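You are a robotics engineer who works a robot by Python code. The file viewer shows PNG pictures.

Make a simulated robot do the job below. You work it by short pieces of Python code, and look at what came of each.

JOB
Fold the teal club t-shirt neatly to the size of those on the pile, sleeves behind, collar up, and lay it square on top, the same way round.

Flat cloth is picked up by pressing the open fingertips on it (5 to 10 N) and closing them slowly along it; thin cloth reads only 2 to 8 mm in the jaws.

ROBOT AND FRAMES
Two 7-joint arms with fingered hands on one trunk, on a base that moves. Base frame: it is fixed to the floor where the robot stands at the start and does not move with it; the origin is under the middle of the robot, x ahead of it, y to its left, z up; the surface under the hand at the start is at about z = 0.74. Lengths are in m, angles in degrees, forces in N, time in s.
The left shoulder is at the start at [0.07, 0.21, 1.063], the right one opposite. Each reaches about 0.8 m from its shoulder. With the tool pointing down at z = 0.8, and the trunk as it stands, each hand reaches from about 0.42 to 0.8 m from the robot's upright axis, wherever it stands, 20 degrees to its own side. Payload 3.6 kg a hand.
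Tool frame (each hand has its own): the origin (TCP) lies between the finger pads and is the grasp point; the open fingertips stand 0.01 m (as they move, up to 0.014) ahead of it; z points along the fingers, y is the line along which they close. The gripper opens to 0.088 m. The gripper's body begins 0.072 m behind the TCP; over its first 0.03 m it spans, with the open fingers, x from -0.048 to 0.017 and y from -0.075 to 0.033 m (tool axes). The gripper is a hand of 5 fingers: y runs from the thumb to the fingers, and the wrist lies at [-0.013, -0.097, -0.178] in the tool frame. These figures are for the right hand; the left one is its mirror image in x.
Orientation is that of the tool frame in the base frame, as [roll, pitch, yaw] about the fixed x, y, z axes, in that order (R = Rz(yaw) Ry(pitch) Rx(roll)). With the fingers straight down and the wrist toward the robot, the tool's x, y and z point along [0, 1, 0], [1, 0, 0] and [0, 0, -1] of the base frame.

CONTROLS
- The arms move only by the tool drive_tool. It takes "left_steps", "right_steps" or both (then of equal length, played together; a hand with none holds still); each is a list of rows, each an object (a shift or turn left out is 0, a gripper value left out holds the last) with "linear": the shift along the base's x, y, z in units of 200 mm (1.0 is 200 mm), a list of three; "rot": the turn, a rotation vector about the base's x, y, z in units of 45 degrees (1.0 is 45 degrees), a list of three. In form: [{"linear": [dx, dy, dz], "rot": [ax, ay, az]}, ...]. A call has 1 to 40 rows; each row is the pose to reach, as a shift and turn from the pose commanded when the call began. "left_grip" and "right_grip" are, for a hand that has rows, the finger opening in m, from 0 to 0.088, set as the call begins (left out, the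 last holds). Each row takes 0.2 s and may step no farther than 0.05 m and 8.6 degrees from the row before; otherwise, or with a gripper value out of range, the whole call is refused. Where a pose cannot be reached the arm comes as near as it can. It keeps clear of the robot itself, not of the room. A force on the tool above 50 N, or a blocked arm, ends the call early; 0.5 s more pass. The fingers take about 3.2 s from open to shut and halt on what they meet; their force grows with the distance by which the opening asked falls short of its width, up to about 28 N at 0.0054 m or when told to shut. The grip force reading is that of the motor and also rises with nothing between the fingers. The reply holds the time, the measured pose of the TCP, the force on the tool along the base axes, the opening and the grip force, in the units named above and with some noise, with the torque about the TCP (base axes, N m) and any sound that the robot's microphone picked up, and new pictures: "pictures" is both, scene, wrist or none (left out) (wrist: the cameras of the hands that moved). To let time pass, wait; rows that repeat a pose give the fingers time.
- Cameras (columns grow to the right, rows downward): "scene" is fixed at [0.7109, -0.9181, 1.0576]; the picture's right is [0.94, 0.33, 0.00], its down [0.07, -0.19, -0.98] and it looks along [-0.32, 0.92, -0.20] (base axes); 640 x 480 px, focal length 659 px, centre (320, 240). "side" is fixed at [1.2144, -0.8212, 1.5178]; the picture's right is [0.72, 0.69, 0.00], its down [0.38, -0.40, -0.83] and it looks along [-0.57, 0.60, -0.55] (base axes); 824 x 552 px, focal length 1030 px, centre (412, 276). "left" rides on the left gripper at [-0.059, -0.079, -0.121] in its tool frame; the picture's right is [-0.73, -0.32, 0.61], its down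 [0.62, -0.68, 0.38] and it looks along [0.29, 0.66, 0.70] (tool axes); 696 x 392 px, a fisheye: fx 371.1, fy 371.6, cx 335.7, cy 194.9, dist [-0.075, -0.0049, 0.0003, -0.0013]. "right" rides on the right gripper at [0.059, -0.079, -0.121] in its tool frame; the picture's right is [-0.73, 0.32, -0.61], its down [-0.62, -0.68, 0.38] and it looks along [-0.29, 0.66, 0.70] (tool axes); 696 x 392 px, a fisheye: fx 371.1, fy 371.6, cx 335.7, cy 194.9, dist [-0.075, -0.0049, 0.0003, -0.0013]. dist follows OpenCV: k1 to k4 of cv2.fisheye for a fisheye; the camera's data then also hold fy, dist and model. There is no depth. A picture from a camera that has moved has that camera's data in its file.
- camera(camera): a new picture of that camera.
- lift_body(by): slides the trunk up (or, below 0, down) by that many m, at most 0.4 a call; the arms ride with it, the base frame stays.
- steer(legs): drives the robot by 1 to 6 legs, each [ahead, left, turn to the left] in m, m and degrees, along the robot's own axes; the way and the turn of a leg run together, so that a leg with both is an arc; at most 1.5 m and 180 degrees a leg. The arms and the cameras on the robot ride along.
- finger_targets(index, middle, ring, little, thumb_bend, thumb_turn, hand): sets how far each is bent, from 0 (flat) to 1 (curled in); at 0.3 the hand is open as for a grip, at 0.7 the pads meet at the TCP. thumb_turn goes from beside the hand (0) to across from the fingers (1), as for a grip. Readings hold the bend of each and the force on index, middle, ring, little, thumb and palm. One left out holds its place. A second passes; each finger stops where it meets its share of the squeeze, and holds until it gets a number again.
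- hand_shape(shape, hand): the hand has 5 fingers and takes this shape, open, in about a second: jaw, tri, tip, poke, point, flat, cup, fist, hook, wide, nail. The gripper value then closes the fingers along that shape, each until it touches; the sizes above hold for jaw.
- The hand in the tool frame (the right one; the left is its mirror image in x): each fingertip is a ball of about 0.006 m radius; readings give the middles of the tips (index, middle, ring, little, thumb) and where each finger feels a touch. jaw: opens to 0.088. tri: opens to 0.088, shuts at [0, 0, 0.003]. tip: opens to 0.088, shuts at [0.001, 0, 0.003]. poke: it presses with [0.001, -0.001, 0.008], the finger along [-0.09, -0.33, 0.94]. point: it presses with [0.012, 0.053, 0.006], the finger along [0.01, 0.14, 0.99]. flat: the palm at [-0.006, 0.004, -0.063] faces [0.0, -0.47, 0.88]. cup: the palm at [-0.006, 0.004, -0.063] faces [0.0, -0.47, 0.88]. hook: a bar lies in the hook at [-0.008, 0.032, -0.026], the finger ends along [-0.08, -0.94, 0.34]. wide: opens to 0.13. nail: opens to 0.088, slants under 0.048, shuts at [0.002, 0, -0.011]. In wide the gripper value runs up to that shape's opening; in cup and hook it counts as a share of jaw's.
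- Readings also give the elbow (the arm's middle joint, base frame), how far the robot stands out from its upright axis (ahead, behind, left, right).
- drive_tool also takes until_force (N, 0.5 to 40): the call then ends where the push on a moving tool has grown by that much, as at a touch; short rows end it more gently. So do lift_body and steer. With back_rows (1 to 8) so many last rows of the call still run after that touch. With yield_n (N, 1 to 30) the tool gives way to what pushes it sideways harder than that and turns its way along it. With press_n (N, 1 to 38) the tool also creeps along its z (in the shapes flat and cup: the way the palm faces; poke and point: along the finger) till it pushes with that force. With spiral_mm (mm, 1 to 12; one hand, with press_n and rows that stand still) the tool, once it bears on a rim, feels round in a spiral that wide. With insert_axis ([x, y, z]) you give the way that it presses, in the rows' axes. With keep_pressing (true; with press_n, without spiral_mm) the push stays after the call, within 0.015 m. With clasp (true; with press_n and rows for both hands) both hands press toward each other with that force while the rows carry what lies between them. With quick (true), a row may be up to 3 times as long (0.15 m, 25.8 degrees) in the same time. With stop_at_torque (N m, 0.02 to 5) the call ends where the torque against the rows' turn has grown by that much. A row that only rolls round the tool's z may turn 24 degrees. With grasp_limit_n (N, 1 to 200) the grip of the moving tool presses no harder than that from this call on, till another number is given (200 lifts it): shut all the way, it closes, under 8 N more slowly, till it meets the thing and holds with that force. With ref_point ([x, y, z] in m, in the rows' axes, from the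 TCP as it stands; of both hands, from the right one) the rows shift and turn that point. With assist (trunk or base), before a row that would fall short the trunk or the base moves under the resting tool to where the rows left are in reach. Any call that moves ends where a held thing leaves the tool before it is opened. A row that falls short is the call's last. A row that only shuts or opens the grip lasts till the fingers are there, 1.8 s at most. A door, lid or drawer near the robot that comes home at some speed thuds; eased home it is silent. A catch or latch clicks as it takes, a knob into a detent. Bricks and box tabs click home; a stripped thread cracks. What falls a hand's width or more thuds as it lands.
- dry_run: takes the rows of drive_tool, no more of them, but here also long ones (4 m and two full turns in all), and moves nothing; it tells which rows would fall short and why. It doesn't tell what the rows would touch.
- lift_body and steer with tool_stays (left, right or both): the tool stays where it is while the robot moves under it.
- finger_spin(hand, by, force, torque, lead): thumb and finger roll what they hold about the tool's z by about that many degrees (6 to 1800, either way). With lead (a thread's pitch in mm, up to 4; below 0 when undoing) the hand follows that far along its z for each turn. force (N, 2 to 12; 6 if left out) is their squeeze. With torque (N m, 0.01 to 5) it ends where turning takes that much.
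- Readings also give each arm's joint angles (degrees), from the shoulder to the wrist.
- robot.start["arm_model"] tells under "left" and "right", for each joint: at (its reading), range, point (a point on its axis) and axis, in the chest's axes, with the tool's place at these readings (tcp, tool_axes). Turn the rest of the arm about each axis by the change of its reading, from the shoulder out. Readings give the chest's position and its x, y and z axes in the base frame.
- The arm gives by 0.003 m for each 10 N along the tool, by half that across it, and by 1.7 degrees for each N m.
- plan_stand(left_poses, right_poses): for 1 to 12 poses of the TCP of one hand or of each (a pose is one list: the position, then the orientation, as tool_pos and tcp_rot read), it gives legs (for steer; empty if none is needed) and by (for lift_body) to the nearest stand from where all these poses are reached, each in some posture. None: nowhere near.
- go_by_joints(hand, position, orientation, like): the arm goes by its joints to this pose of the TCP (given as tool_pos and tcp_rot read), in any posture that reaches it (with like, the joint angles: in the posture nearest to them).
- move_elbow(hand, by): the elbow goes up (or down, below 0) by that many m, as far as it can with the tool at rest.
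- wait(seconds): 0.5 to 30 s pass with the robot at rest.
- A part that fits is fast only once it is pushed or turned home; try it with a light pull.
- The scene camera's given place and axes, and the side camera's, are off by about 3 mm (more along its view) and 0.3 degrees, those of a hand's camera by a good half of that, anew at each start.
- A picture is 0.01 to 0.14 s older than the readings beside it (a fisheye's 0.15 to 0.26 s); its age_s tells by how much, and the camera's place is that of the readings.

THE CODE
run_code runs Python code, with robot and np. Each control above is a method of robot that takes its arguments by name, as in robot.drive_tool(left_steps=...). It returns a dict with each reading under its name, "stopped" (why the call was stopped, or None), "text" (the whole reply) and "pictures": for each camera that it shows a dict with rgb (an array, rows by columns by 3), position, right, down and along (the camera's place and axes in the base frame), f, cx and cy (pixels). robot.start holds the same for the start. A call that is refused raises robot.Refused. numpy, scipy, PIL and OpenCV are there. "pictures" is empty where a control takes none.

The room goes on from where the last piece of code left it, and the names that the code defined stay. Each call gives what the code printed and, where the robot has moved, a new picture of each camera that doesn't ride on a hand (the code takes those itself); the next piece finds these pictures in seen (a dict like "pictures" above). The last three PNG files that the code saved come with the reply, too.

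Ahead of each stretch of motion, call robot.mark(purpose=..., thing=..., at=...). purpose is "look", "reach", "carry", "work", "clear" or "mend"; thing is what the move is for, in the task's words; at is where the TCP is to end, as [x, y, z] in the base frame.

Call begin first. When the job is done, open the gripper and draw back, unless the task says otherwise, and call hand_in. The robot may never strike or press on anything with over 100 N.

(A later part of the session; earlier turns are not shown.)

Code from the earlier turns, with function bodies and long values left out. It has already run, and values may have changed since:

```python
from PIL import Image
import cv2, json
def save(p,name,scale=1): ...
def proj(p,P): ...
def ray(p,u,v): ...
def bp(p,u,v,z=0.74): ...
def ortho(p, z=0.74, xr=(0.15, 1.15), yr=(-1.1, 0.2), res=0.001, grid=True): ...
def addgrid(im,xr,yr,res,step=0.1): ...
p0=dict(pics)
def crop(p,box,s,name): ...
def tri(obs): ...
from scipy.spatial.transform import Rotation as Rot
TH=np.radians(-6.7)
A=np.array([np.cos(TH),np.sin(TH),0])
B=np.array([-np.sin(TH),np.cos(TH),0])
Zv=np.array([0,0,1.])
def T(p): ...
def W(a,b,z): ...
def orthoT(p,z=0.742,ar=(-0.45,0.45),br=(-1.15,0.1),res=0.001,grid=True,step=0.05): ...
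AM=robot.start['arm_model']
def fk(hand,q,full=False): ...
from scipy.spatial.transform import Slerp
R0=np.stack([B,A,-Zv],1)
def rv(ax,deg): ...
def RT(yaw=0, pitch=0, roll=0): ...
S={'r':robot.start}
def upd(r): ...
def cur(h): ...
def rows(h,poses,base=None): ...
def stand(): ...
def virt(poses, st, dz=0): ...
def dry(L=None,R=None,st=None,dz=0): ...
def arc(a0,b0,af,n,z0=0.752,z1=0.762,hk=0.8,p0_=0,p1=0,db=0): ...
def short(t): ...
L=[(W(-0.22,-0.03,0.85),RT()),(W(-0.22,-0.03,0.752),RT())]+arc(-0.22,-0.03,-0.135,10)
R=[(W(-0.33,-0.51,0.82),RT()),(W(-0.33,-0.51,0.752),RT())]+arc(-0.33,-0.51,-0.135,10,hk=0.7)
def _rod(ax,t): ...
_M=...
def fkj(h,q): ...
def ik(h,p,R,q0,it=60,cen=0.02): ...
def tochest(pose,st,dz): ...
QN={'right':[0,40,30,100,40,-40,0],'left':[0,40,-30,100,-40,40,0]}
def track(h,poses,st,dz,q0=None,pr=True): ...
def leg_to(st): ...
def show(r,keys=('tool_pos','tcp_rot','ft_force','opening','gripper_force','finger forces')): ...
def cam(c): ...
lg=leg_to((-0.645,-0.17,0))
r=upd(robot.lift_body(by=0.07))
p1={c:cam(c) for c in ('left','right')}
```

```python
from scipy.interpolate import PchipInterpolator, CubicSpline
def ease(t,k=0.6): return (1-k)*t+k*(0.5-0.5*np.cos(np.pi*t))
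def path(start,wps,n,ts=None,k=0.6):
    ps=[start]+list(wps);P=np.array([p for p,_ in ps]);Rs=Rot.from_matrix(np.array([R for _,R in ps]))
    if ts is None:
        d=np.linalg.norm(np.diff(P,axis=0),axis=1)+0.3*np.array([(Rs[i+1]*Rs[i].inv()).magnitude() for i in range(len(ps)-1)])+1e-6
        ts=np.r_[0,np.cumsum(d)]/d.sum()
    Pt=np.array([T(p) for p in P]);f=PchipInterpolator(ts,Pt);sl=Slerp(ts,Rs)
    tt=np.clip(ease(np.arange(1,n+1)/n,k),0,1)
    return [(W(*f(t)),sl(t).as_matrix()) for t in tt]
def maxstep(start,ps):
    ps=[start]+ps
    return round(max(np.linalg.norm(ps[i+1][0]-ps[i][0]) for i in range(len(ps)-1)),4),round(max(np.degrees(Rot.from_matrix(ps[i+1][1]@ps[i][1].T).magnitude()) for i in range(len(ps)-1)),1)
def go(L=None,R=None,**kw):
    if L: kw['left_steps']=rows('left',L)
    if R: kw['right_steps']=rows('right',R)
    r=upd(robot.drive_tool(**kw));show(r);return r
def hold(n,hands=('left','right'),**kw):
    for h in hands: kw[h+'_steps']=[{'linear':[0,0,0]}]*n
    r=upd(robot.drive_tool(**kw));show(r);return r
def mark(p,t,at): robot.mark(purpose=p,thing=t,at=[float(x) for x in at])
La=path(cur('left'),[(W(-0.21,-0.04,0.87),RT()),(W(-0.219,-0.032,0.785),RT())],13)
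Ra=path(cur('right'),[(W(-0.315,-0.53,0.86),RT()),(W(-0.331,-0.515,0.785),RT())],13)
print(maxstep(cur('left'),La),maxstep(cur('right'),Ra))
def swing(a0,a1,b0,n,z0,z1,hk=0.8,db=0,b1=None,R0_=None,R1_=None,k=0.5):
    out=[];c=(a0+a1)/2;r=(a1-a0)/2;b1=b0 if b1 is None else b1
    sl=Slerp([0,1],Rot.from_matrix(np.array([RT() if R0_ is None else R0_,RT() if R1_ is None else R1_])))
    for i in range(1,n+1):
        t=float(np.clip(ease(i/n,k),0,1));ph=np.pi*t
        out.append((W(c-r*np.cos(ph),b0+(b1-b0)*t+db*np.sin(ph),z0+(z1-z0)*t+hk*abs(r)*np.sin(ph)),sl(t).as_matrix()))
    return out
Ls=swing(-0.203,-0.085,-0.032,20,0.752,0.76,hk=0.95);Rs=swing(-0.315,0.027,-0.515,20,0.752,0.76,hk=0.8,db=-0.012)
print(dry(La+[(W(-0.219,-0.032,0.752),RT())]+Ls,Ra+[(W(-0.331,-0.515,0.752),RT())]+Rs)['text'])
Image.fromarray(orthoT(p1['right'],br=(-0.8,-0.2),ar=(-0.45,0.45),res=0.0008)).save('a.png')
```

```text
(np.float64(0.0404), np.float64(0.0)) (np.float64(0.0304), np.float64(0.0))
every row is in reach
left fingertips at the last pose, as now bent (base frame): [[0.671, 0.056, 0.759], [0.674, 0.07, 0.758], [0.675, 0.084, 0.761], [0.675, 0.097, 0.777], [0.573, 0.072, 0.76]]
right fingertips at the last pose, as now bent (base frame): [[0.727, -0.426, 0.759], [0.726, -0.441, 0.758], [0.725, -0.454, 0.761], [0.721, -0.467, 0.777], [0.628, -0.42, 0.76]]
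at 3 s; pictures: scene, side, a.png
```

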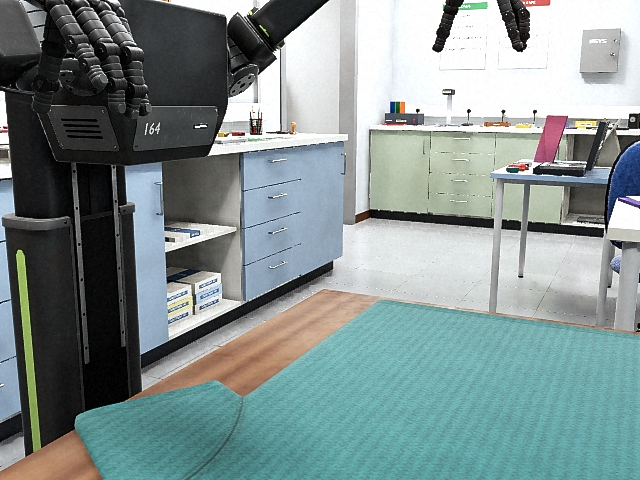

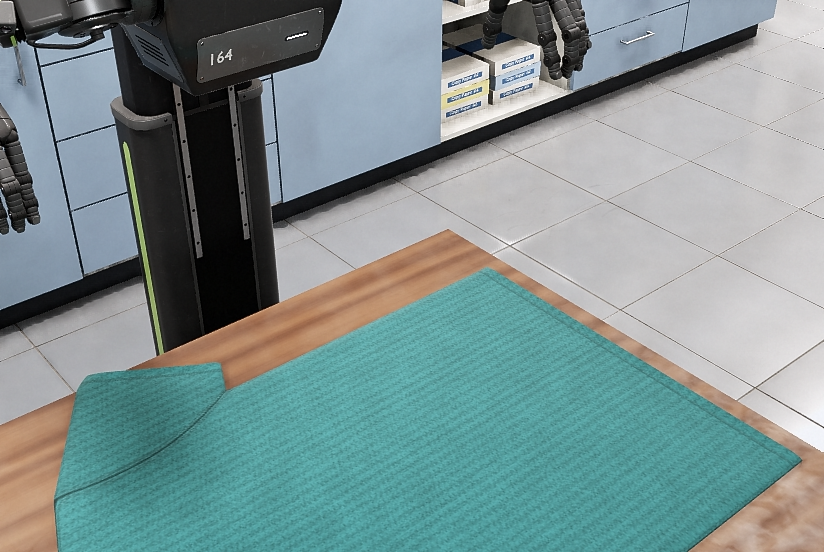

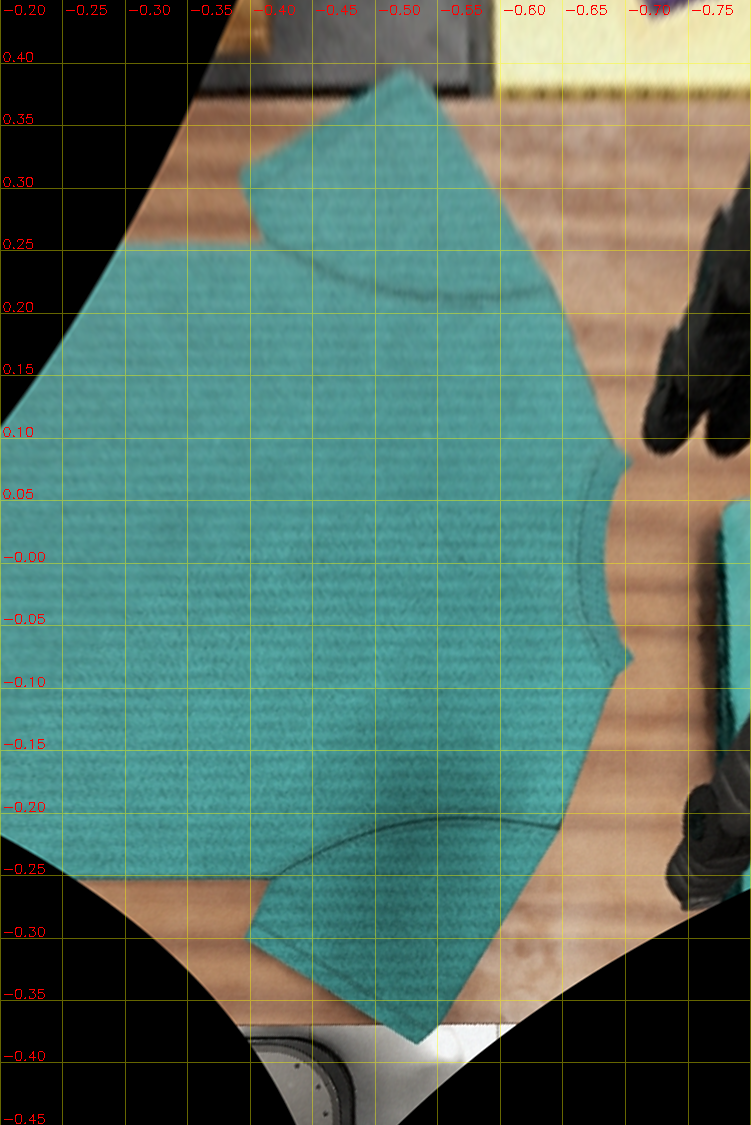

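```python
mark('reach','near sleeve and hem corner of the teal t-shirt',W(-0.331,-0.515,0.752))
r=go(La,Ra,left_grip=0.04,right_grip=0.04)
print(r['left_fingertips'],r['right_fingertips'])
p2={c:cam(c) for c in ('left','right')}
def tips(h):
    p,R=cur(h);return np.array([p+R@np.array(t) for t in S['r'][h+'_fingertips']])
def overlay(p,h,z=0.741):
    im=cv2.resize(p['rgb'],None,fx=2,fy=2,interpolation=cv2.INTER_CUBIC)
    for t in tips(h):
        for q,c in ((t,(255,0,0)),(np.r_[t[:2],z],(255,255,0))):
            u,v=proj(p,q);cv2.circle(im,(int(u*2),int(v*2)),4,c,-1)
    return Image.fromarray(im)
overlay(p2['left'],'left').save('a.png');overlay(p2['right'],'right').save('b.png')
```

```text
t 6.8 stopped None stand [-0.646 -0.168] -0.1 chest z 1.1321
left T [-0.2197 -0.0308  0.7863] rot [0.  0.2 0.3] F [-0.3, 0.2, 0.8] op 0.0403 gf 0.1 ff [0.1, 0.1, 0.0, 0.0, 0.0, 0.0] q [  94.   40. -132.  128. -155.   67.  -66.]
right T [-0.3316 -0.5134  0.7864] rot [0.1 0.1 0.1] F [0.1, 0.4, 0.3] op 0.0399 gf 0.1 ff [0.1, 0.1, 0.0, 0.0, 0.0, 0.0] q [-50.  48.  24. 138.  33. -56.  28.]
[[-0.0049, 0.0262, 0.0041], [0.0088, 0.0256, 0.0026], [0.0232, 0.0263, -0.0006], [0.0355, 0.0274, -0.0099], [-0.0003, -0.0274, 0.0018]] [[0.0044, 0.0258, 0.0033], [-0.0095, 0.0256, 0.0044], [-0.0234, 0.0267, 0.0002], [-0.0363, 0.0277, -0.0097], [0.0005, -0.0269, 0.0022]]
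at 7 s; pictures: scene, side, a.png, b.png
```

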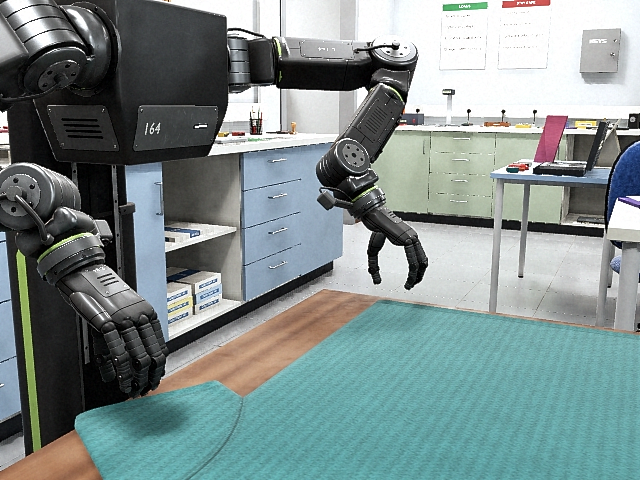

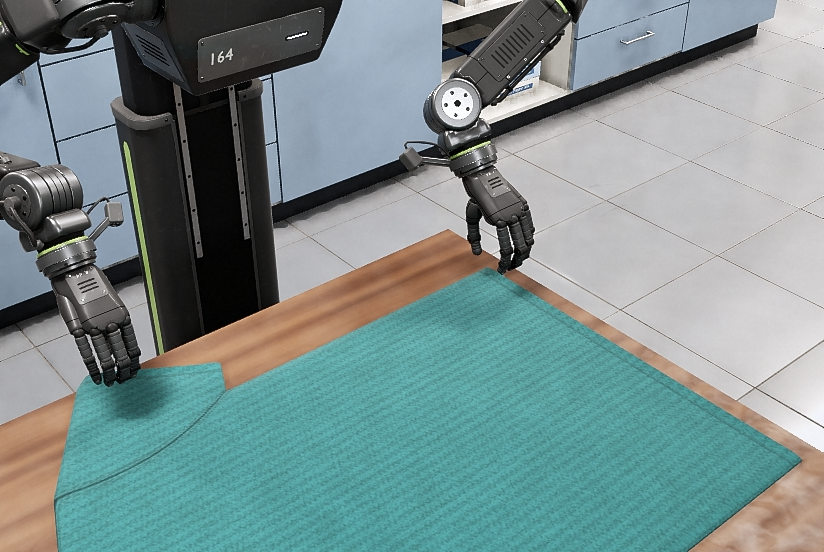

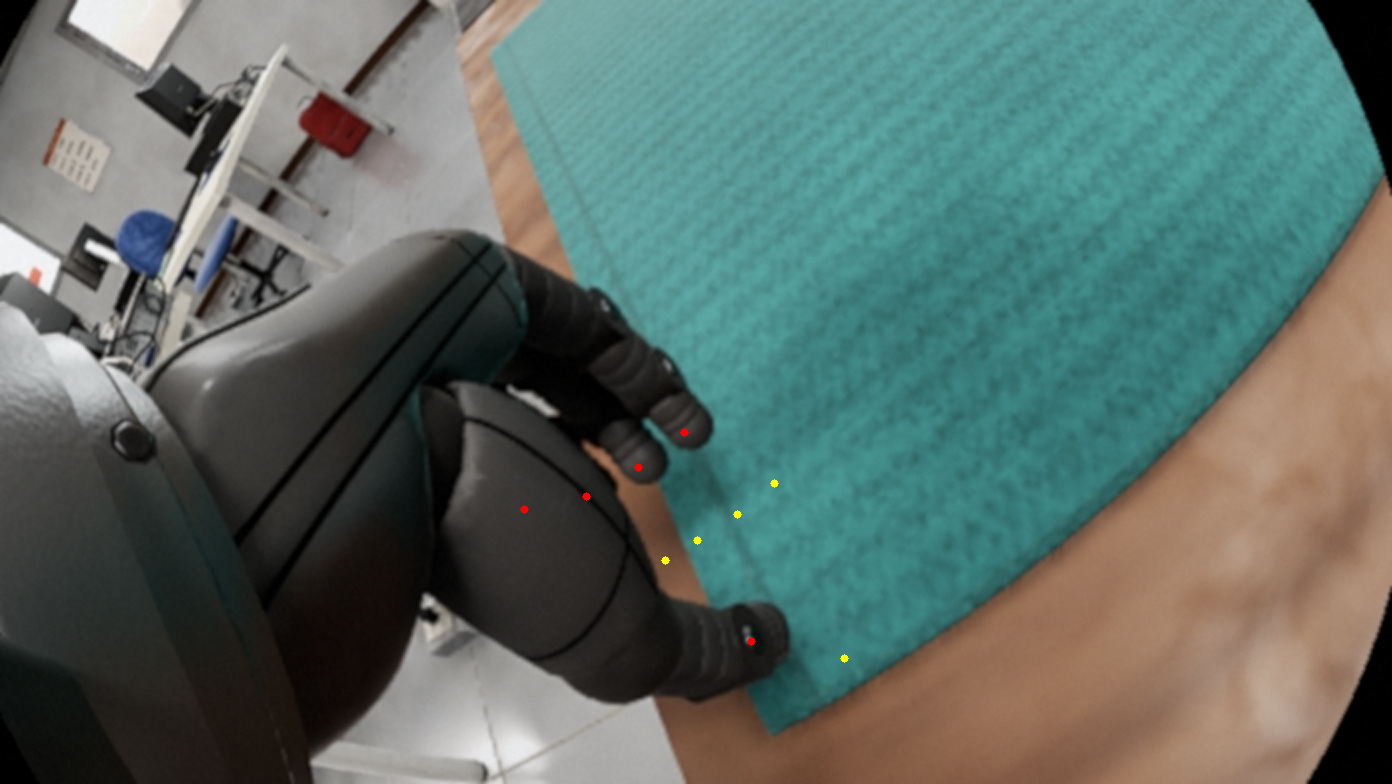

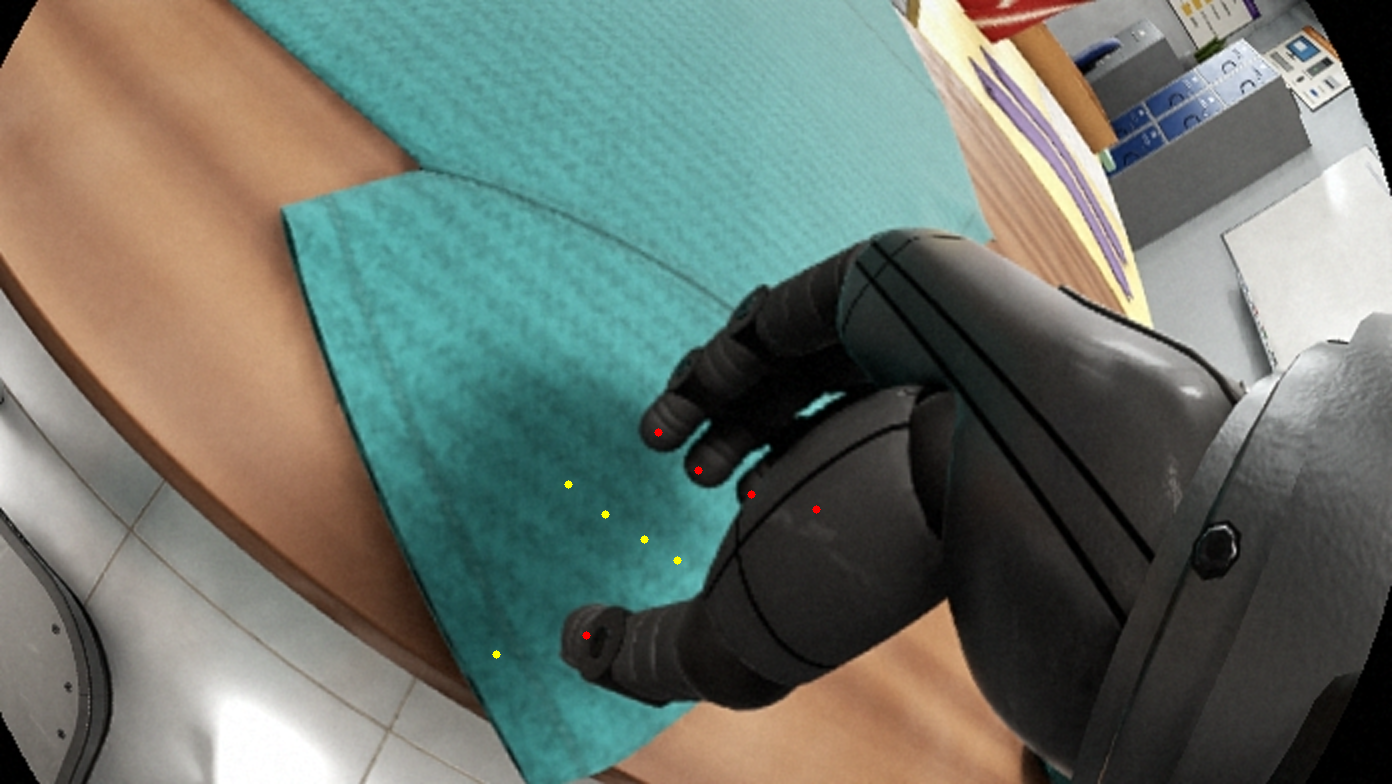

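```python
Lp=path(cur('left'),[(W(-0.217,-0.032,0.757),RT(pitch=1.5))],4)
Rp=path(cur('right'),[(W(-0.327,-0.515,0.757),RT(pitch=1.5))],4)
r=go(Lp,Rp)
r=hold(6,press_n=7)
print(r['text'])
p3={c:cam(c) for c in ('left','right')}
overlay(p3['left'],'left').save('a.png');overlay(p3['right'],'right').save('b.png')
```

```text
t 8.1 stopped None stand [-0.646 -0.168] -0.1 chest z 1.1321
left T [-0.217  -0.0324  0.7576] rot [-0.2 -1.6 -0.2] F [0.2, 0.1, 0.7] op 0.0403 gf 0.1 ff [0.1, 0.1, 0.0, 0.1, 0.1, 0.1] q [  86.   40. -129.  124. -162.   68.  -67.]
right T [-0.3272 -0.5149  0.7568] rot [-0.3 -1.4  0.1] F [0.1, 0.2, 0.6] op 0.0399 gf 0.1 ff [0.1, 0.0, 0.0, 0.1, 0.1, 0.0] q [-47.  46.  18. 134.  28. -51.  26.]
t 9.5 stopped None stand [-0.646 -0.168] -0.1 chest z 1.1324
left T [-0.2167 -0.0324  0.7514] rot [-0.3 -1.5 -0.2] F [0.0, 0.4, 6.3] op 0.0399 gf 0.1 ff [0.0, 0.1, 0.0, 0.0, 0.0, 0.0] q [  85.   40. -129.  123. -162.   67.  -67.]
right T [-0.327  -0.515   0.7512] rot [-0.3 -1.4  0.1] F [0.0, -0.3, 7.5] op 0.0399 gf 0.0 ff [0.1, 0.0, 0.0, 0.1, 0.1, 0.1] q [-46.  46.  17. 133.  28. -50.  26.]
time: 9.5
left_tool_pos: [0.4925, 0.0804, 0.7514]
left_tcp_rot: [178.5, 0.1, 83.1]
left_ft_force: [0.0, 0.4, 6.3]
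left_mean force: [-0.07, 0.05, 3.07]
left_torque: [0.0, 0.2, -0.02]
left_opening: 0.0399
left_gripper_force: 0.1
left_shape: jaw
left_bend: [0.52, 0.52, 0.51, 0.52, 0.52, 1.0]
left_finger forces: [0.0, 0.1, 0.0, 0.0, 0.0, 0.0]
left_fingertips: [[-0.0049, 0.0262, 0.0041], [0.0088, 0.0256, 0.0026], [0.0232, 0.0263, -0.0006], [0.0355, 0.0274, -0.0099], [0.0, -0.0257, 0.0028]]
left_joint angles: [85.2, 39.9, -129.4, 123.1, -162.3, 67.1, -66.7]
left_elbow: [0.409, 0.346, 1.093]
right_tool_pos: [0.3267, -0.386, 0.7512]
right_tcp_rot: [178.6, 0.1, 83.4]
right_ft_force: [0.0, -0.3, 7.5]
right_mean force: [0.14, 0.03, 2.9]
right_torque: [-0.02, 0.19, -0.01]
right_opening: 0.0399
right_gripper_force: 0.0
right_shape: jaw
right_bend: [0.52, 0.52, 0.52, 0.51, 0.51, 1.0]
right_finger forces: [0.1, 0.0, 0.0, 0.1, 0.1, 0.1]
right_fingertips: [[0.0044, 0.0258, 0.0033], [-0.0095, 0.0256, 0.0044], [-0.0234, 0.0267, 0.0002], [-0.0363, 0.0277, -0.0097], [0.0005, -0.0269, 0.0022]]
right_joint angles: [-46.5, 45.9, 17.3, 132.7, 27.7, -50.1, 26.0]
right_elbow: [-0.062, -0.432, 0.97]
left joints allow a turn about the tool's z of: [0.0, -280.0]
right joints allow a turn about the tool's z of: [40.0, -30.0]
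trunk travel left (down, up): [-0.669, 0.271]
robot x, y, heading: [0.0503, -0.0038, -6.8]
stands out: [0.49, 0.27, 0.46, 0.51]
chest position: [0.0494, -0.0056, 1.1324]
chest axes: [[0.9935, -0.1142, -0.0003], [0.1142, 0.9935, 0.0003], [0.0003, -0.0003, 1.0]]
at 10 s; pictures: scene, side, a.png, b.png
```

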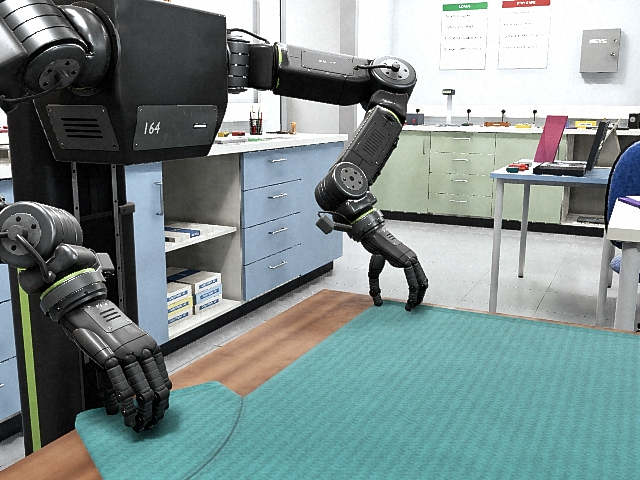

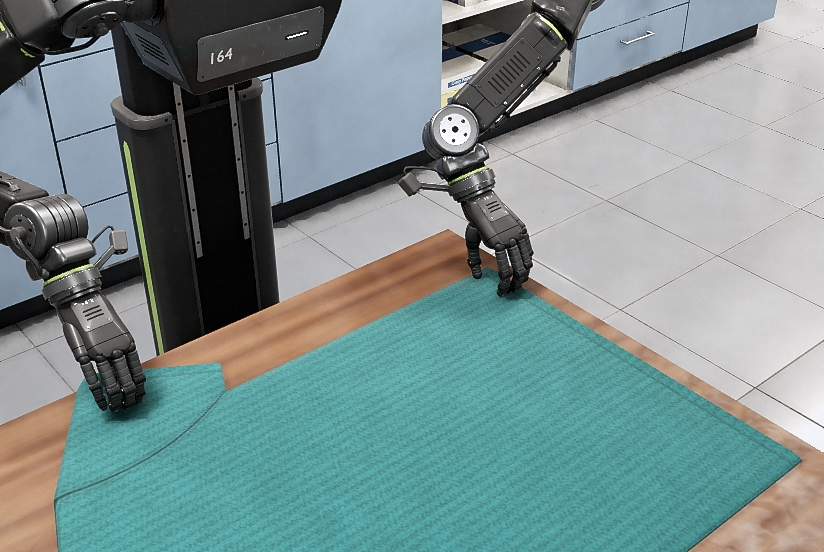

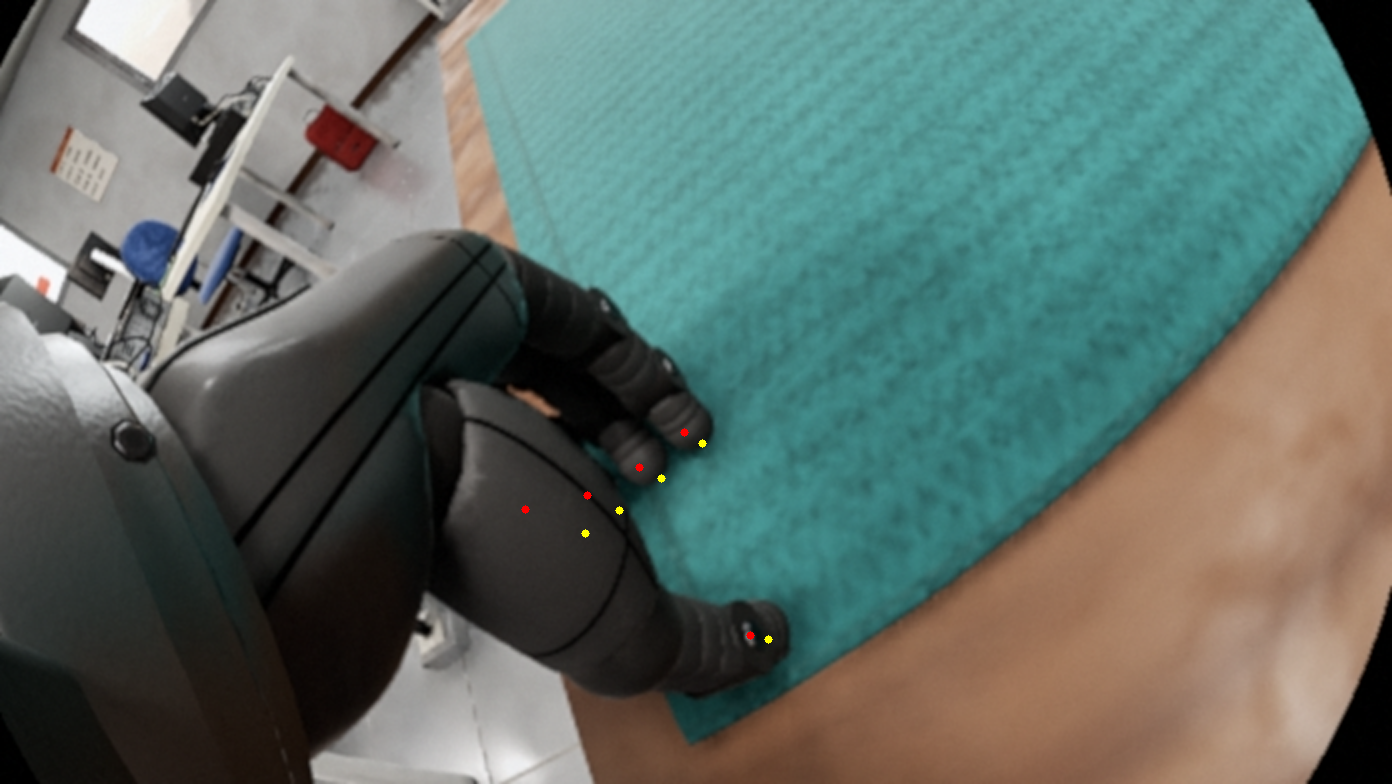

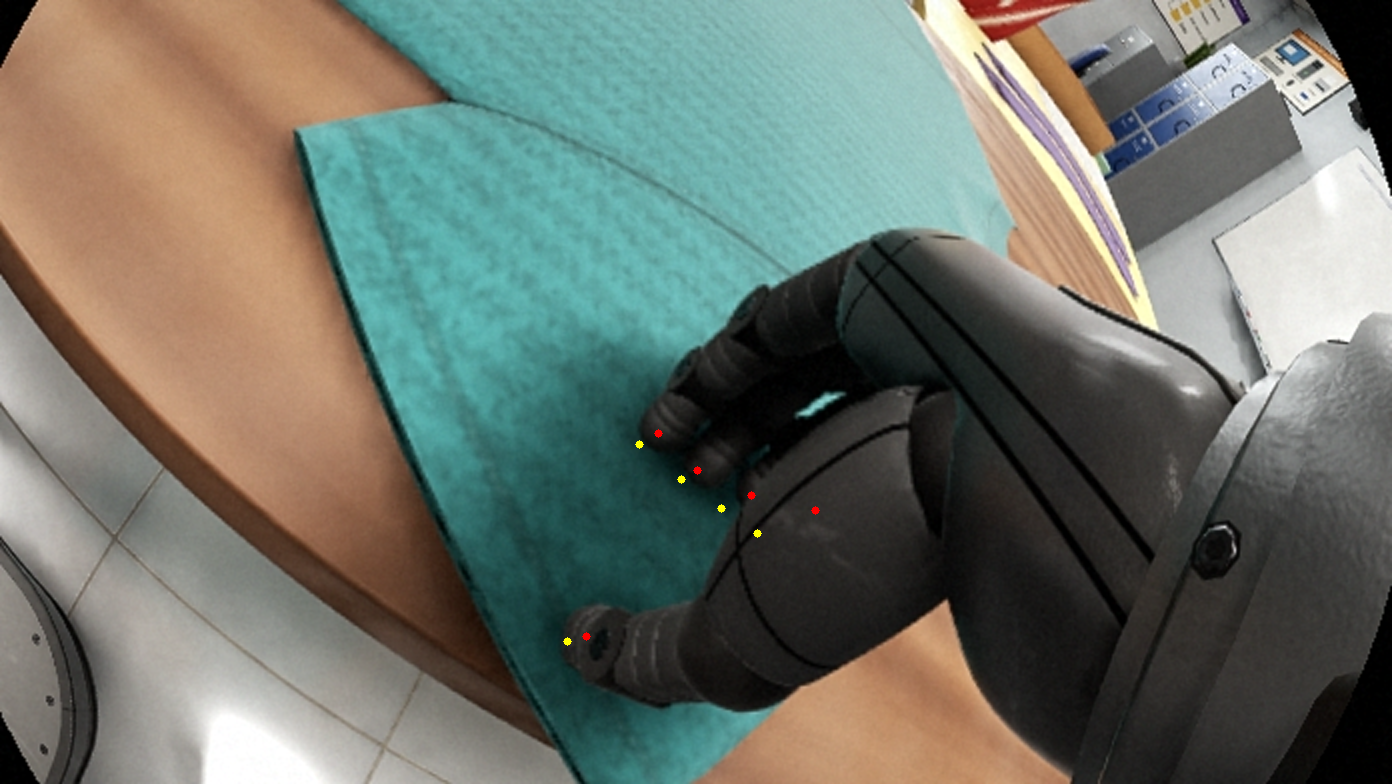

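```python
def turnrows(vec_deg,n,shift=(0,0,0),m=None):
    m=m or n
    return [{'linear':[float(x)*min(1,(i+1)/m)/0.2 for x in shift],'rot':[float(x)*min(1,(i+1)/m)/45 for x in vec_deg]} for i in range(n)]
rw=turnrows(B*2.0,4,m=2)
r=upd(robot.drive_tool(left_steps=rw,right_steps=rw,press_n=7));show(r)
print(r['left_torque'],r['right_torque'],r['left_fingertips'],r['right_fingertips'])
```

```text
t 10.7 stopped None stand [-0.646 -0.168] -0.1 chest z 1.1322
left T [-0.2164 -0.0322  0.7513] rot [-0.1  0.1 -0.3] F [0.1, 0.2, 7.7] op 0.0393 gf 0.0 ff [0.0, 0.0, 0.0, 0.1, 0.0, 0.0] q [  86.   40. -129.  123. -160.   66.  -68.]
right T [-0.3262 -0.5152  0.7512] rot [-0.3  0.2  0.2] F [-0.5, -0.4, 6.7] op 0.0393 gf 0.0 ff [0.0, 0.0, 0.0, 0.0, 0.0, 0.1] q [-45.  47.  17. 133.  29. -52.  26.]
[0.0, -0.14, -0.02] [0.02, 0.06, 0.01] [[-0.0049, 0.0262, 0.0041], [0.0088, 0.0256, 0.0026], [0.0232, 0.0263, -0.0006], [0.0355, 0.0274, -0.0099], [0.0003, -0.0264, 0.003]] [[0.0053, 0.0251, 0.0027], [-0.0095, 0.0256, 0.0044], [-0.0234, 0.0267, 0.0002], [-0.0363, 0.0277, -0.0097], [-0.0006, -0.0274, 0.0032]]
at 11 s; pictures: scene, side
```

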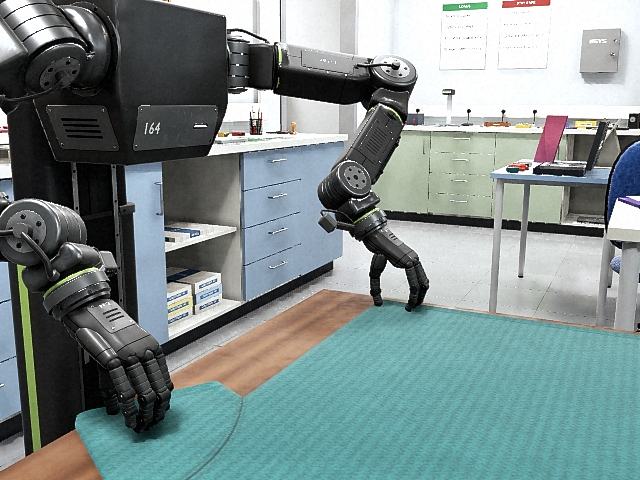

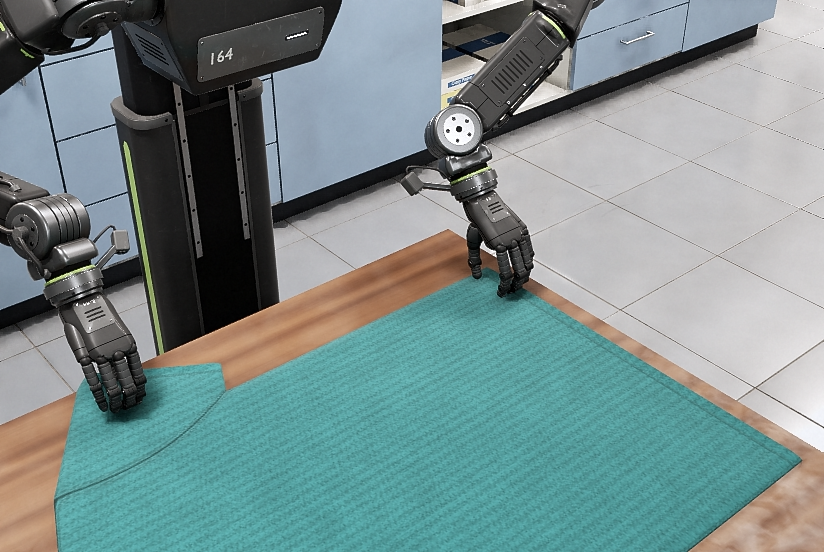

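```python
rw=turnrows((0,0,0),10,shift=A*0.016,m=6)
r=upd(robot.drive_tool(left_steps=rw,right_steps=rw,press_n=7,left_grip=0,right_grip=0));show(r)
print(r['left_torque'],r['right_torque'],r['left_fingertips'],r['right_fingertips'])
p3={c:cam(c) for c in ('left','right')}
save(p3['left'],'a.png',2);save(p3['right'],'b.png',2)
```

```text
t 13.3 stopped None stand [-0.646 -0.168] -0.1 chest z 1.1321
left T [-0.2014 -0.0324  0.7521] rot [-0.1  0.4 -0.3] F [-2.5, 0.0, 7.5] op 0.0 gf 28.0 ff [0.0, 0.1, 0.0, 0.0, 0.0, 0.0] q [  87.   39. -129.  120. -157.   63.  -70.]
right T [-0.3105 -0.5152  0.7516] rot [-0.3  0.1  0.2] F [-0.5, 1.1, 6.3] op 0.0 gf 27.8 ff [0.0, 0.1, 0.1, 0.0, 0.1, 0.0] q [-41.  48.  14. 131.  29. -54.  27.]
[-0.03, -0.01, 0.0] [-0.03, 0.04, -0.02] [[-0.0056, 0.0024, 0.0036], [0.009, 0.0009, 0.0023], [0.0233, -0.0022, 0.0014], [0.0362, -0.0004, -0.0102], [0.0001, -0.0077, 0.0026]] [[0.0047, 0.0022, 0.0027], [-0.0076, 0.0024, 0.0034], [-0.0228, -0.0002, 0.0005], [-0.0365, -0.0003, -0.0092], [0.0004, -0.0078, 0.0038]]
at 13 s; pictures: scene, side, a.png, b.png
```

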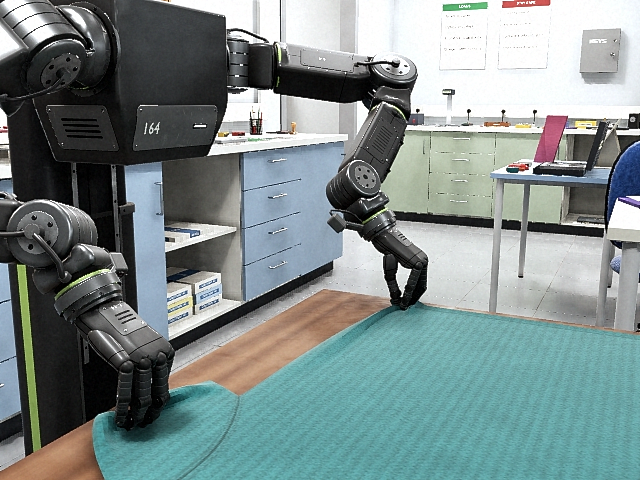

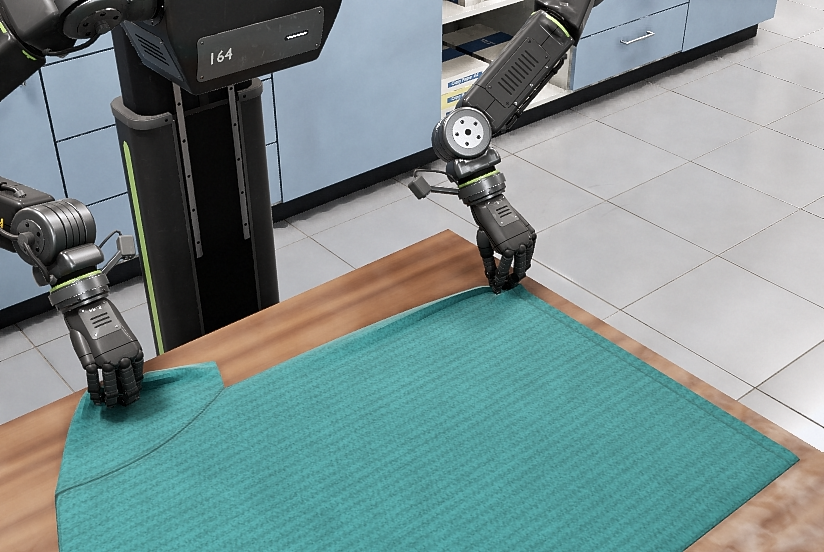

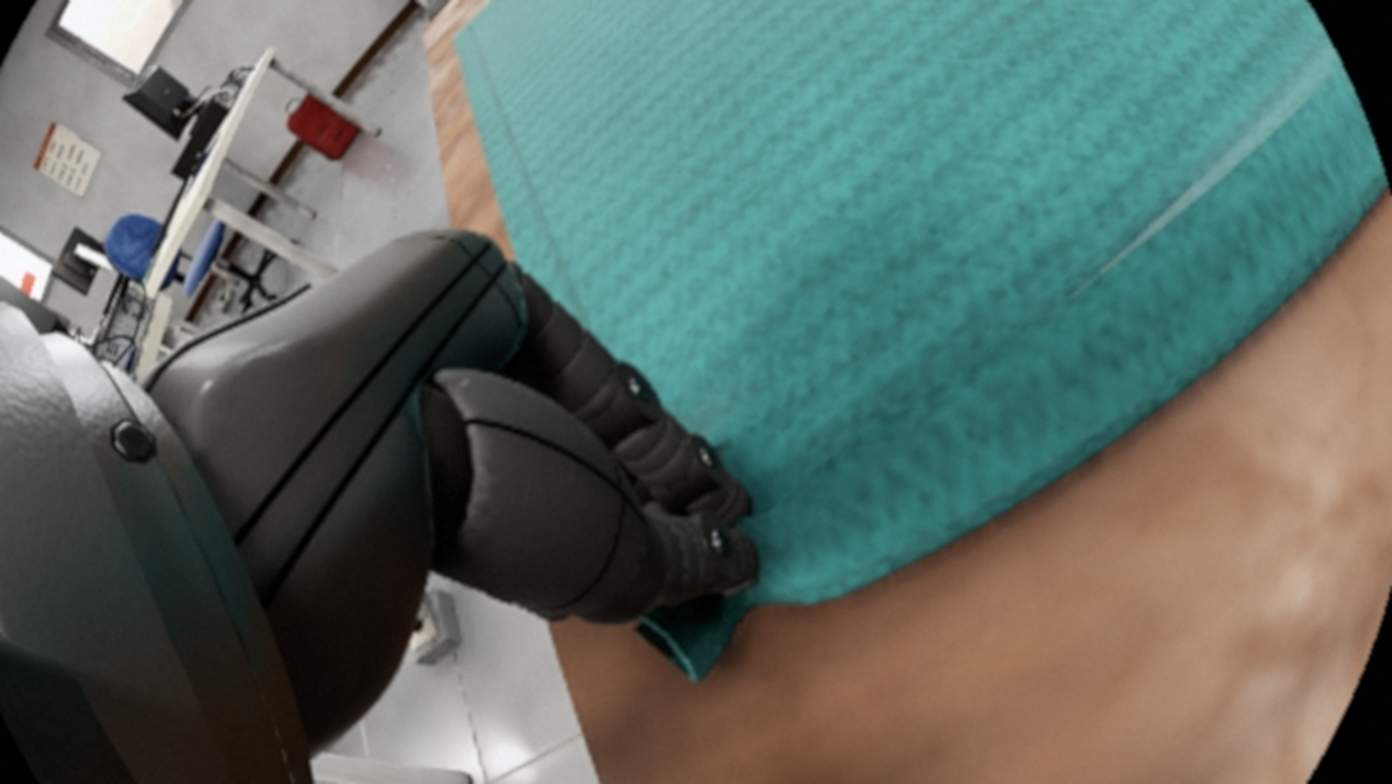

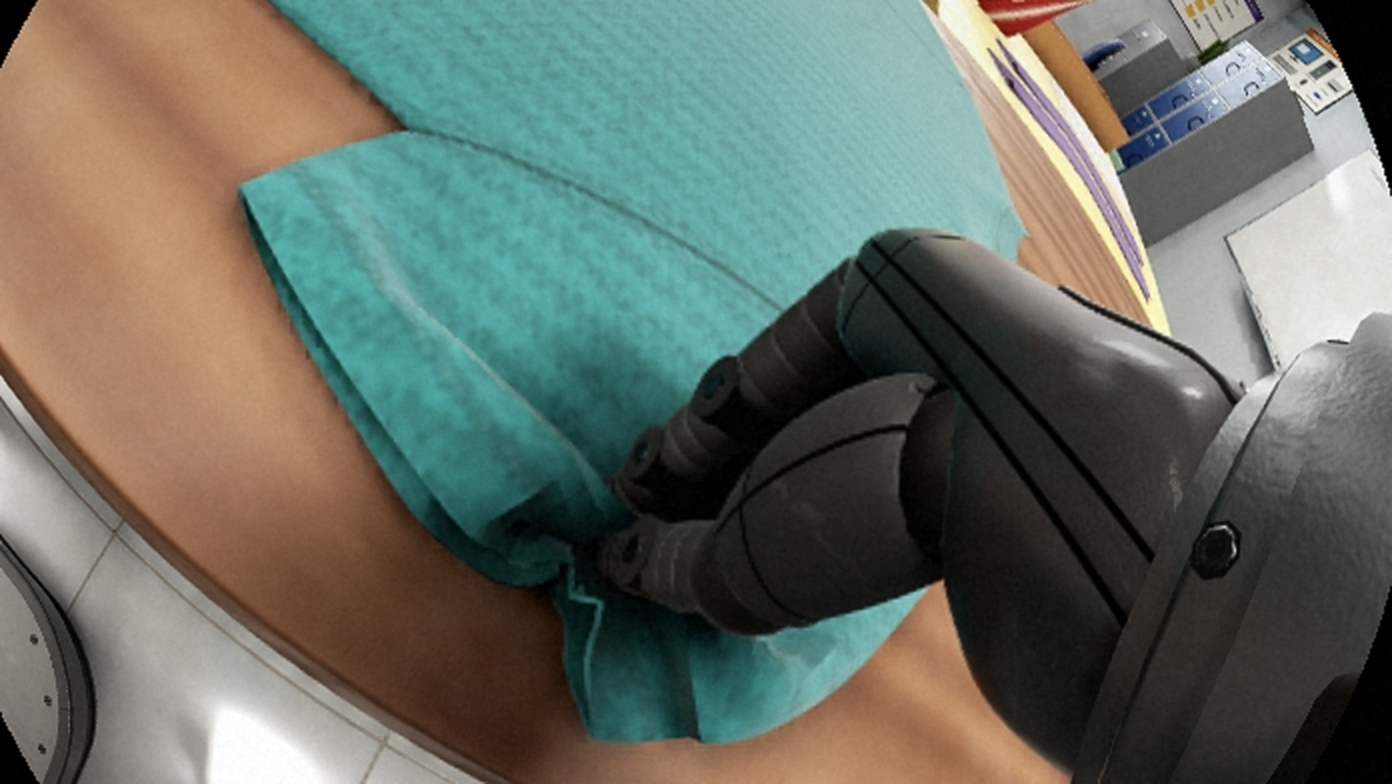

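```python
mark('work','near side and sleeve of the teal t-shirt',W(0.027,-0.515,0.76))
Ls=swing(-0.2014,-0.085,-0.032,22,0.752,0.76,hk=1.0);Rs=swing(-0.3105,0.027,-0.515,22,0.752,0.76,hk=0.85,db=-0.012)
r=go(Ls[:11],Rs[:11])
p3={c:cam(c) for c in ('left','right')}
save(p3['left'],'a.png',2);save(p3['right'],'b.png',2)
```

```text
t 16.9 stopped None stand [-0.646 -0.168] -0.1 chest z 1.1329
left T [-0.1421 -0.0324  0.8117] rot [ 0.1 -0.  -0.3] F [-0.5, 0.3, 0.4] op 0.0 gf 27.7 ff [0.0, 0.1, 0.0, 0.0, 0.1, 0.0] q [  96.   39. -125.  115. -144.   59.  -80.]
right T [-0.1415 -0.5265  0.8954] rot [ 0.3  0.4 -0.3] F [-0.1, 0.3, -0.2] op 0.0 gf 27.5 ff [0.0, 0.0, 0.0, 0.0, 0.1, 0.1] q [ 21.  66. -18. 114.  53. -71.  31.]
at 17 s; pictures: scene, side, a.png, b.png
```

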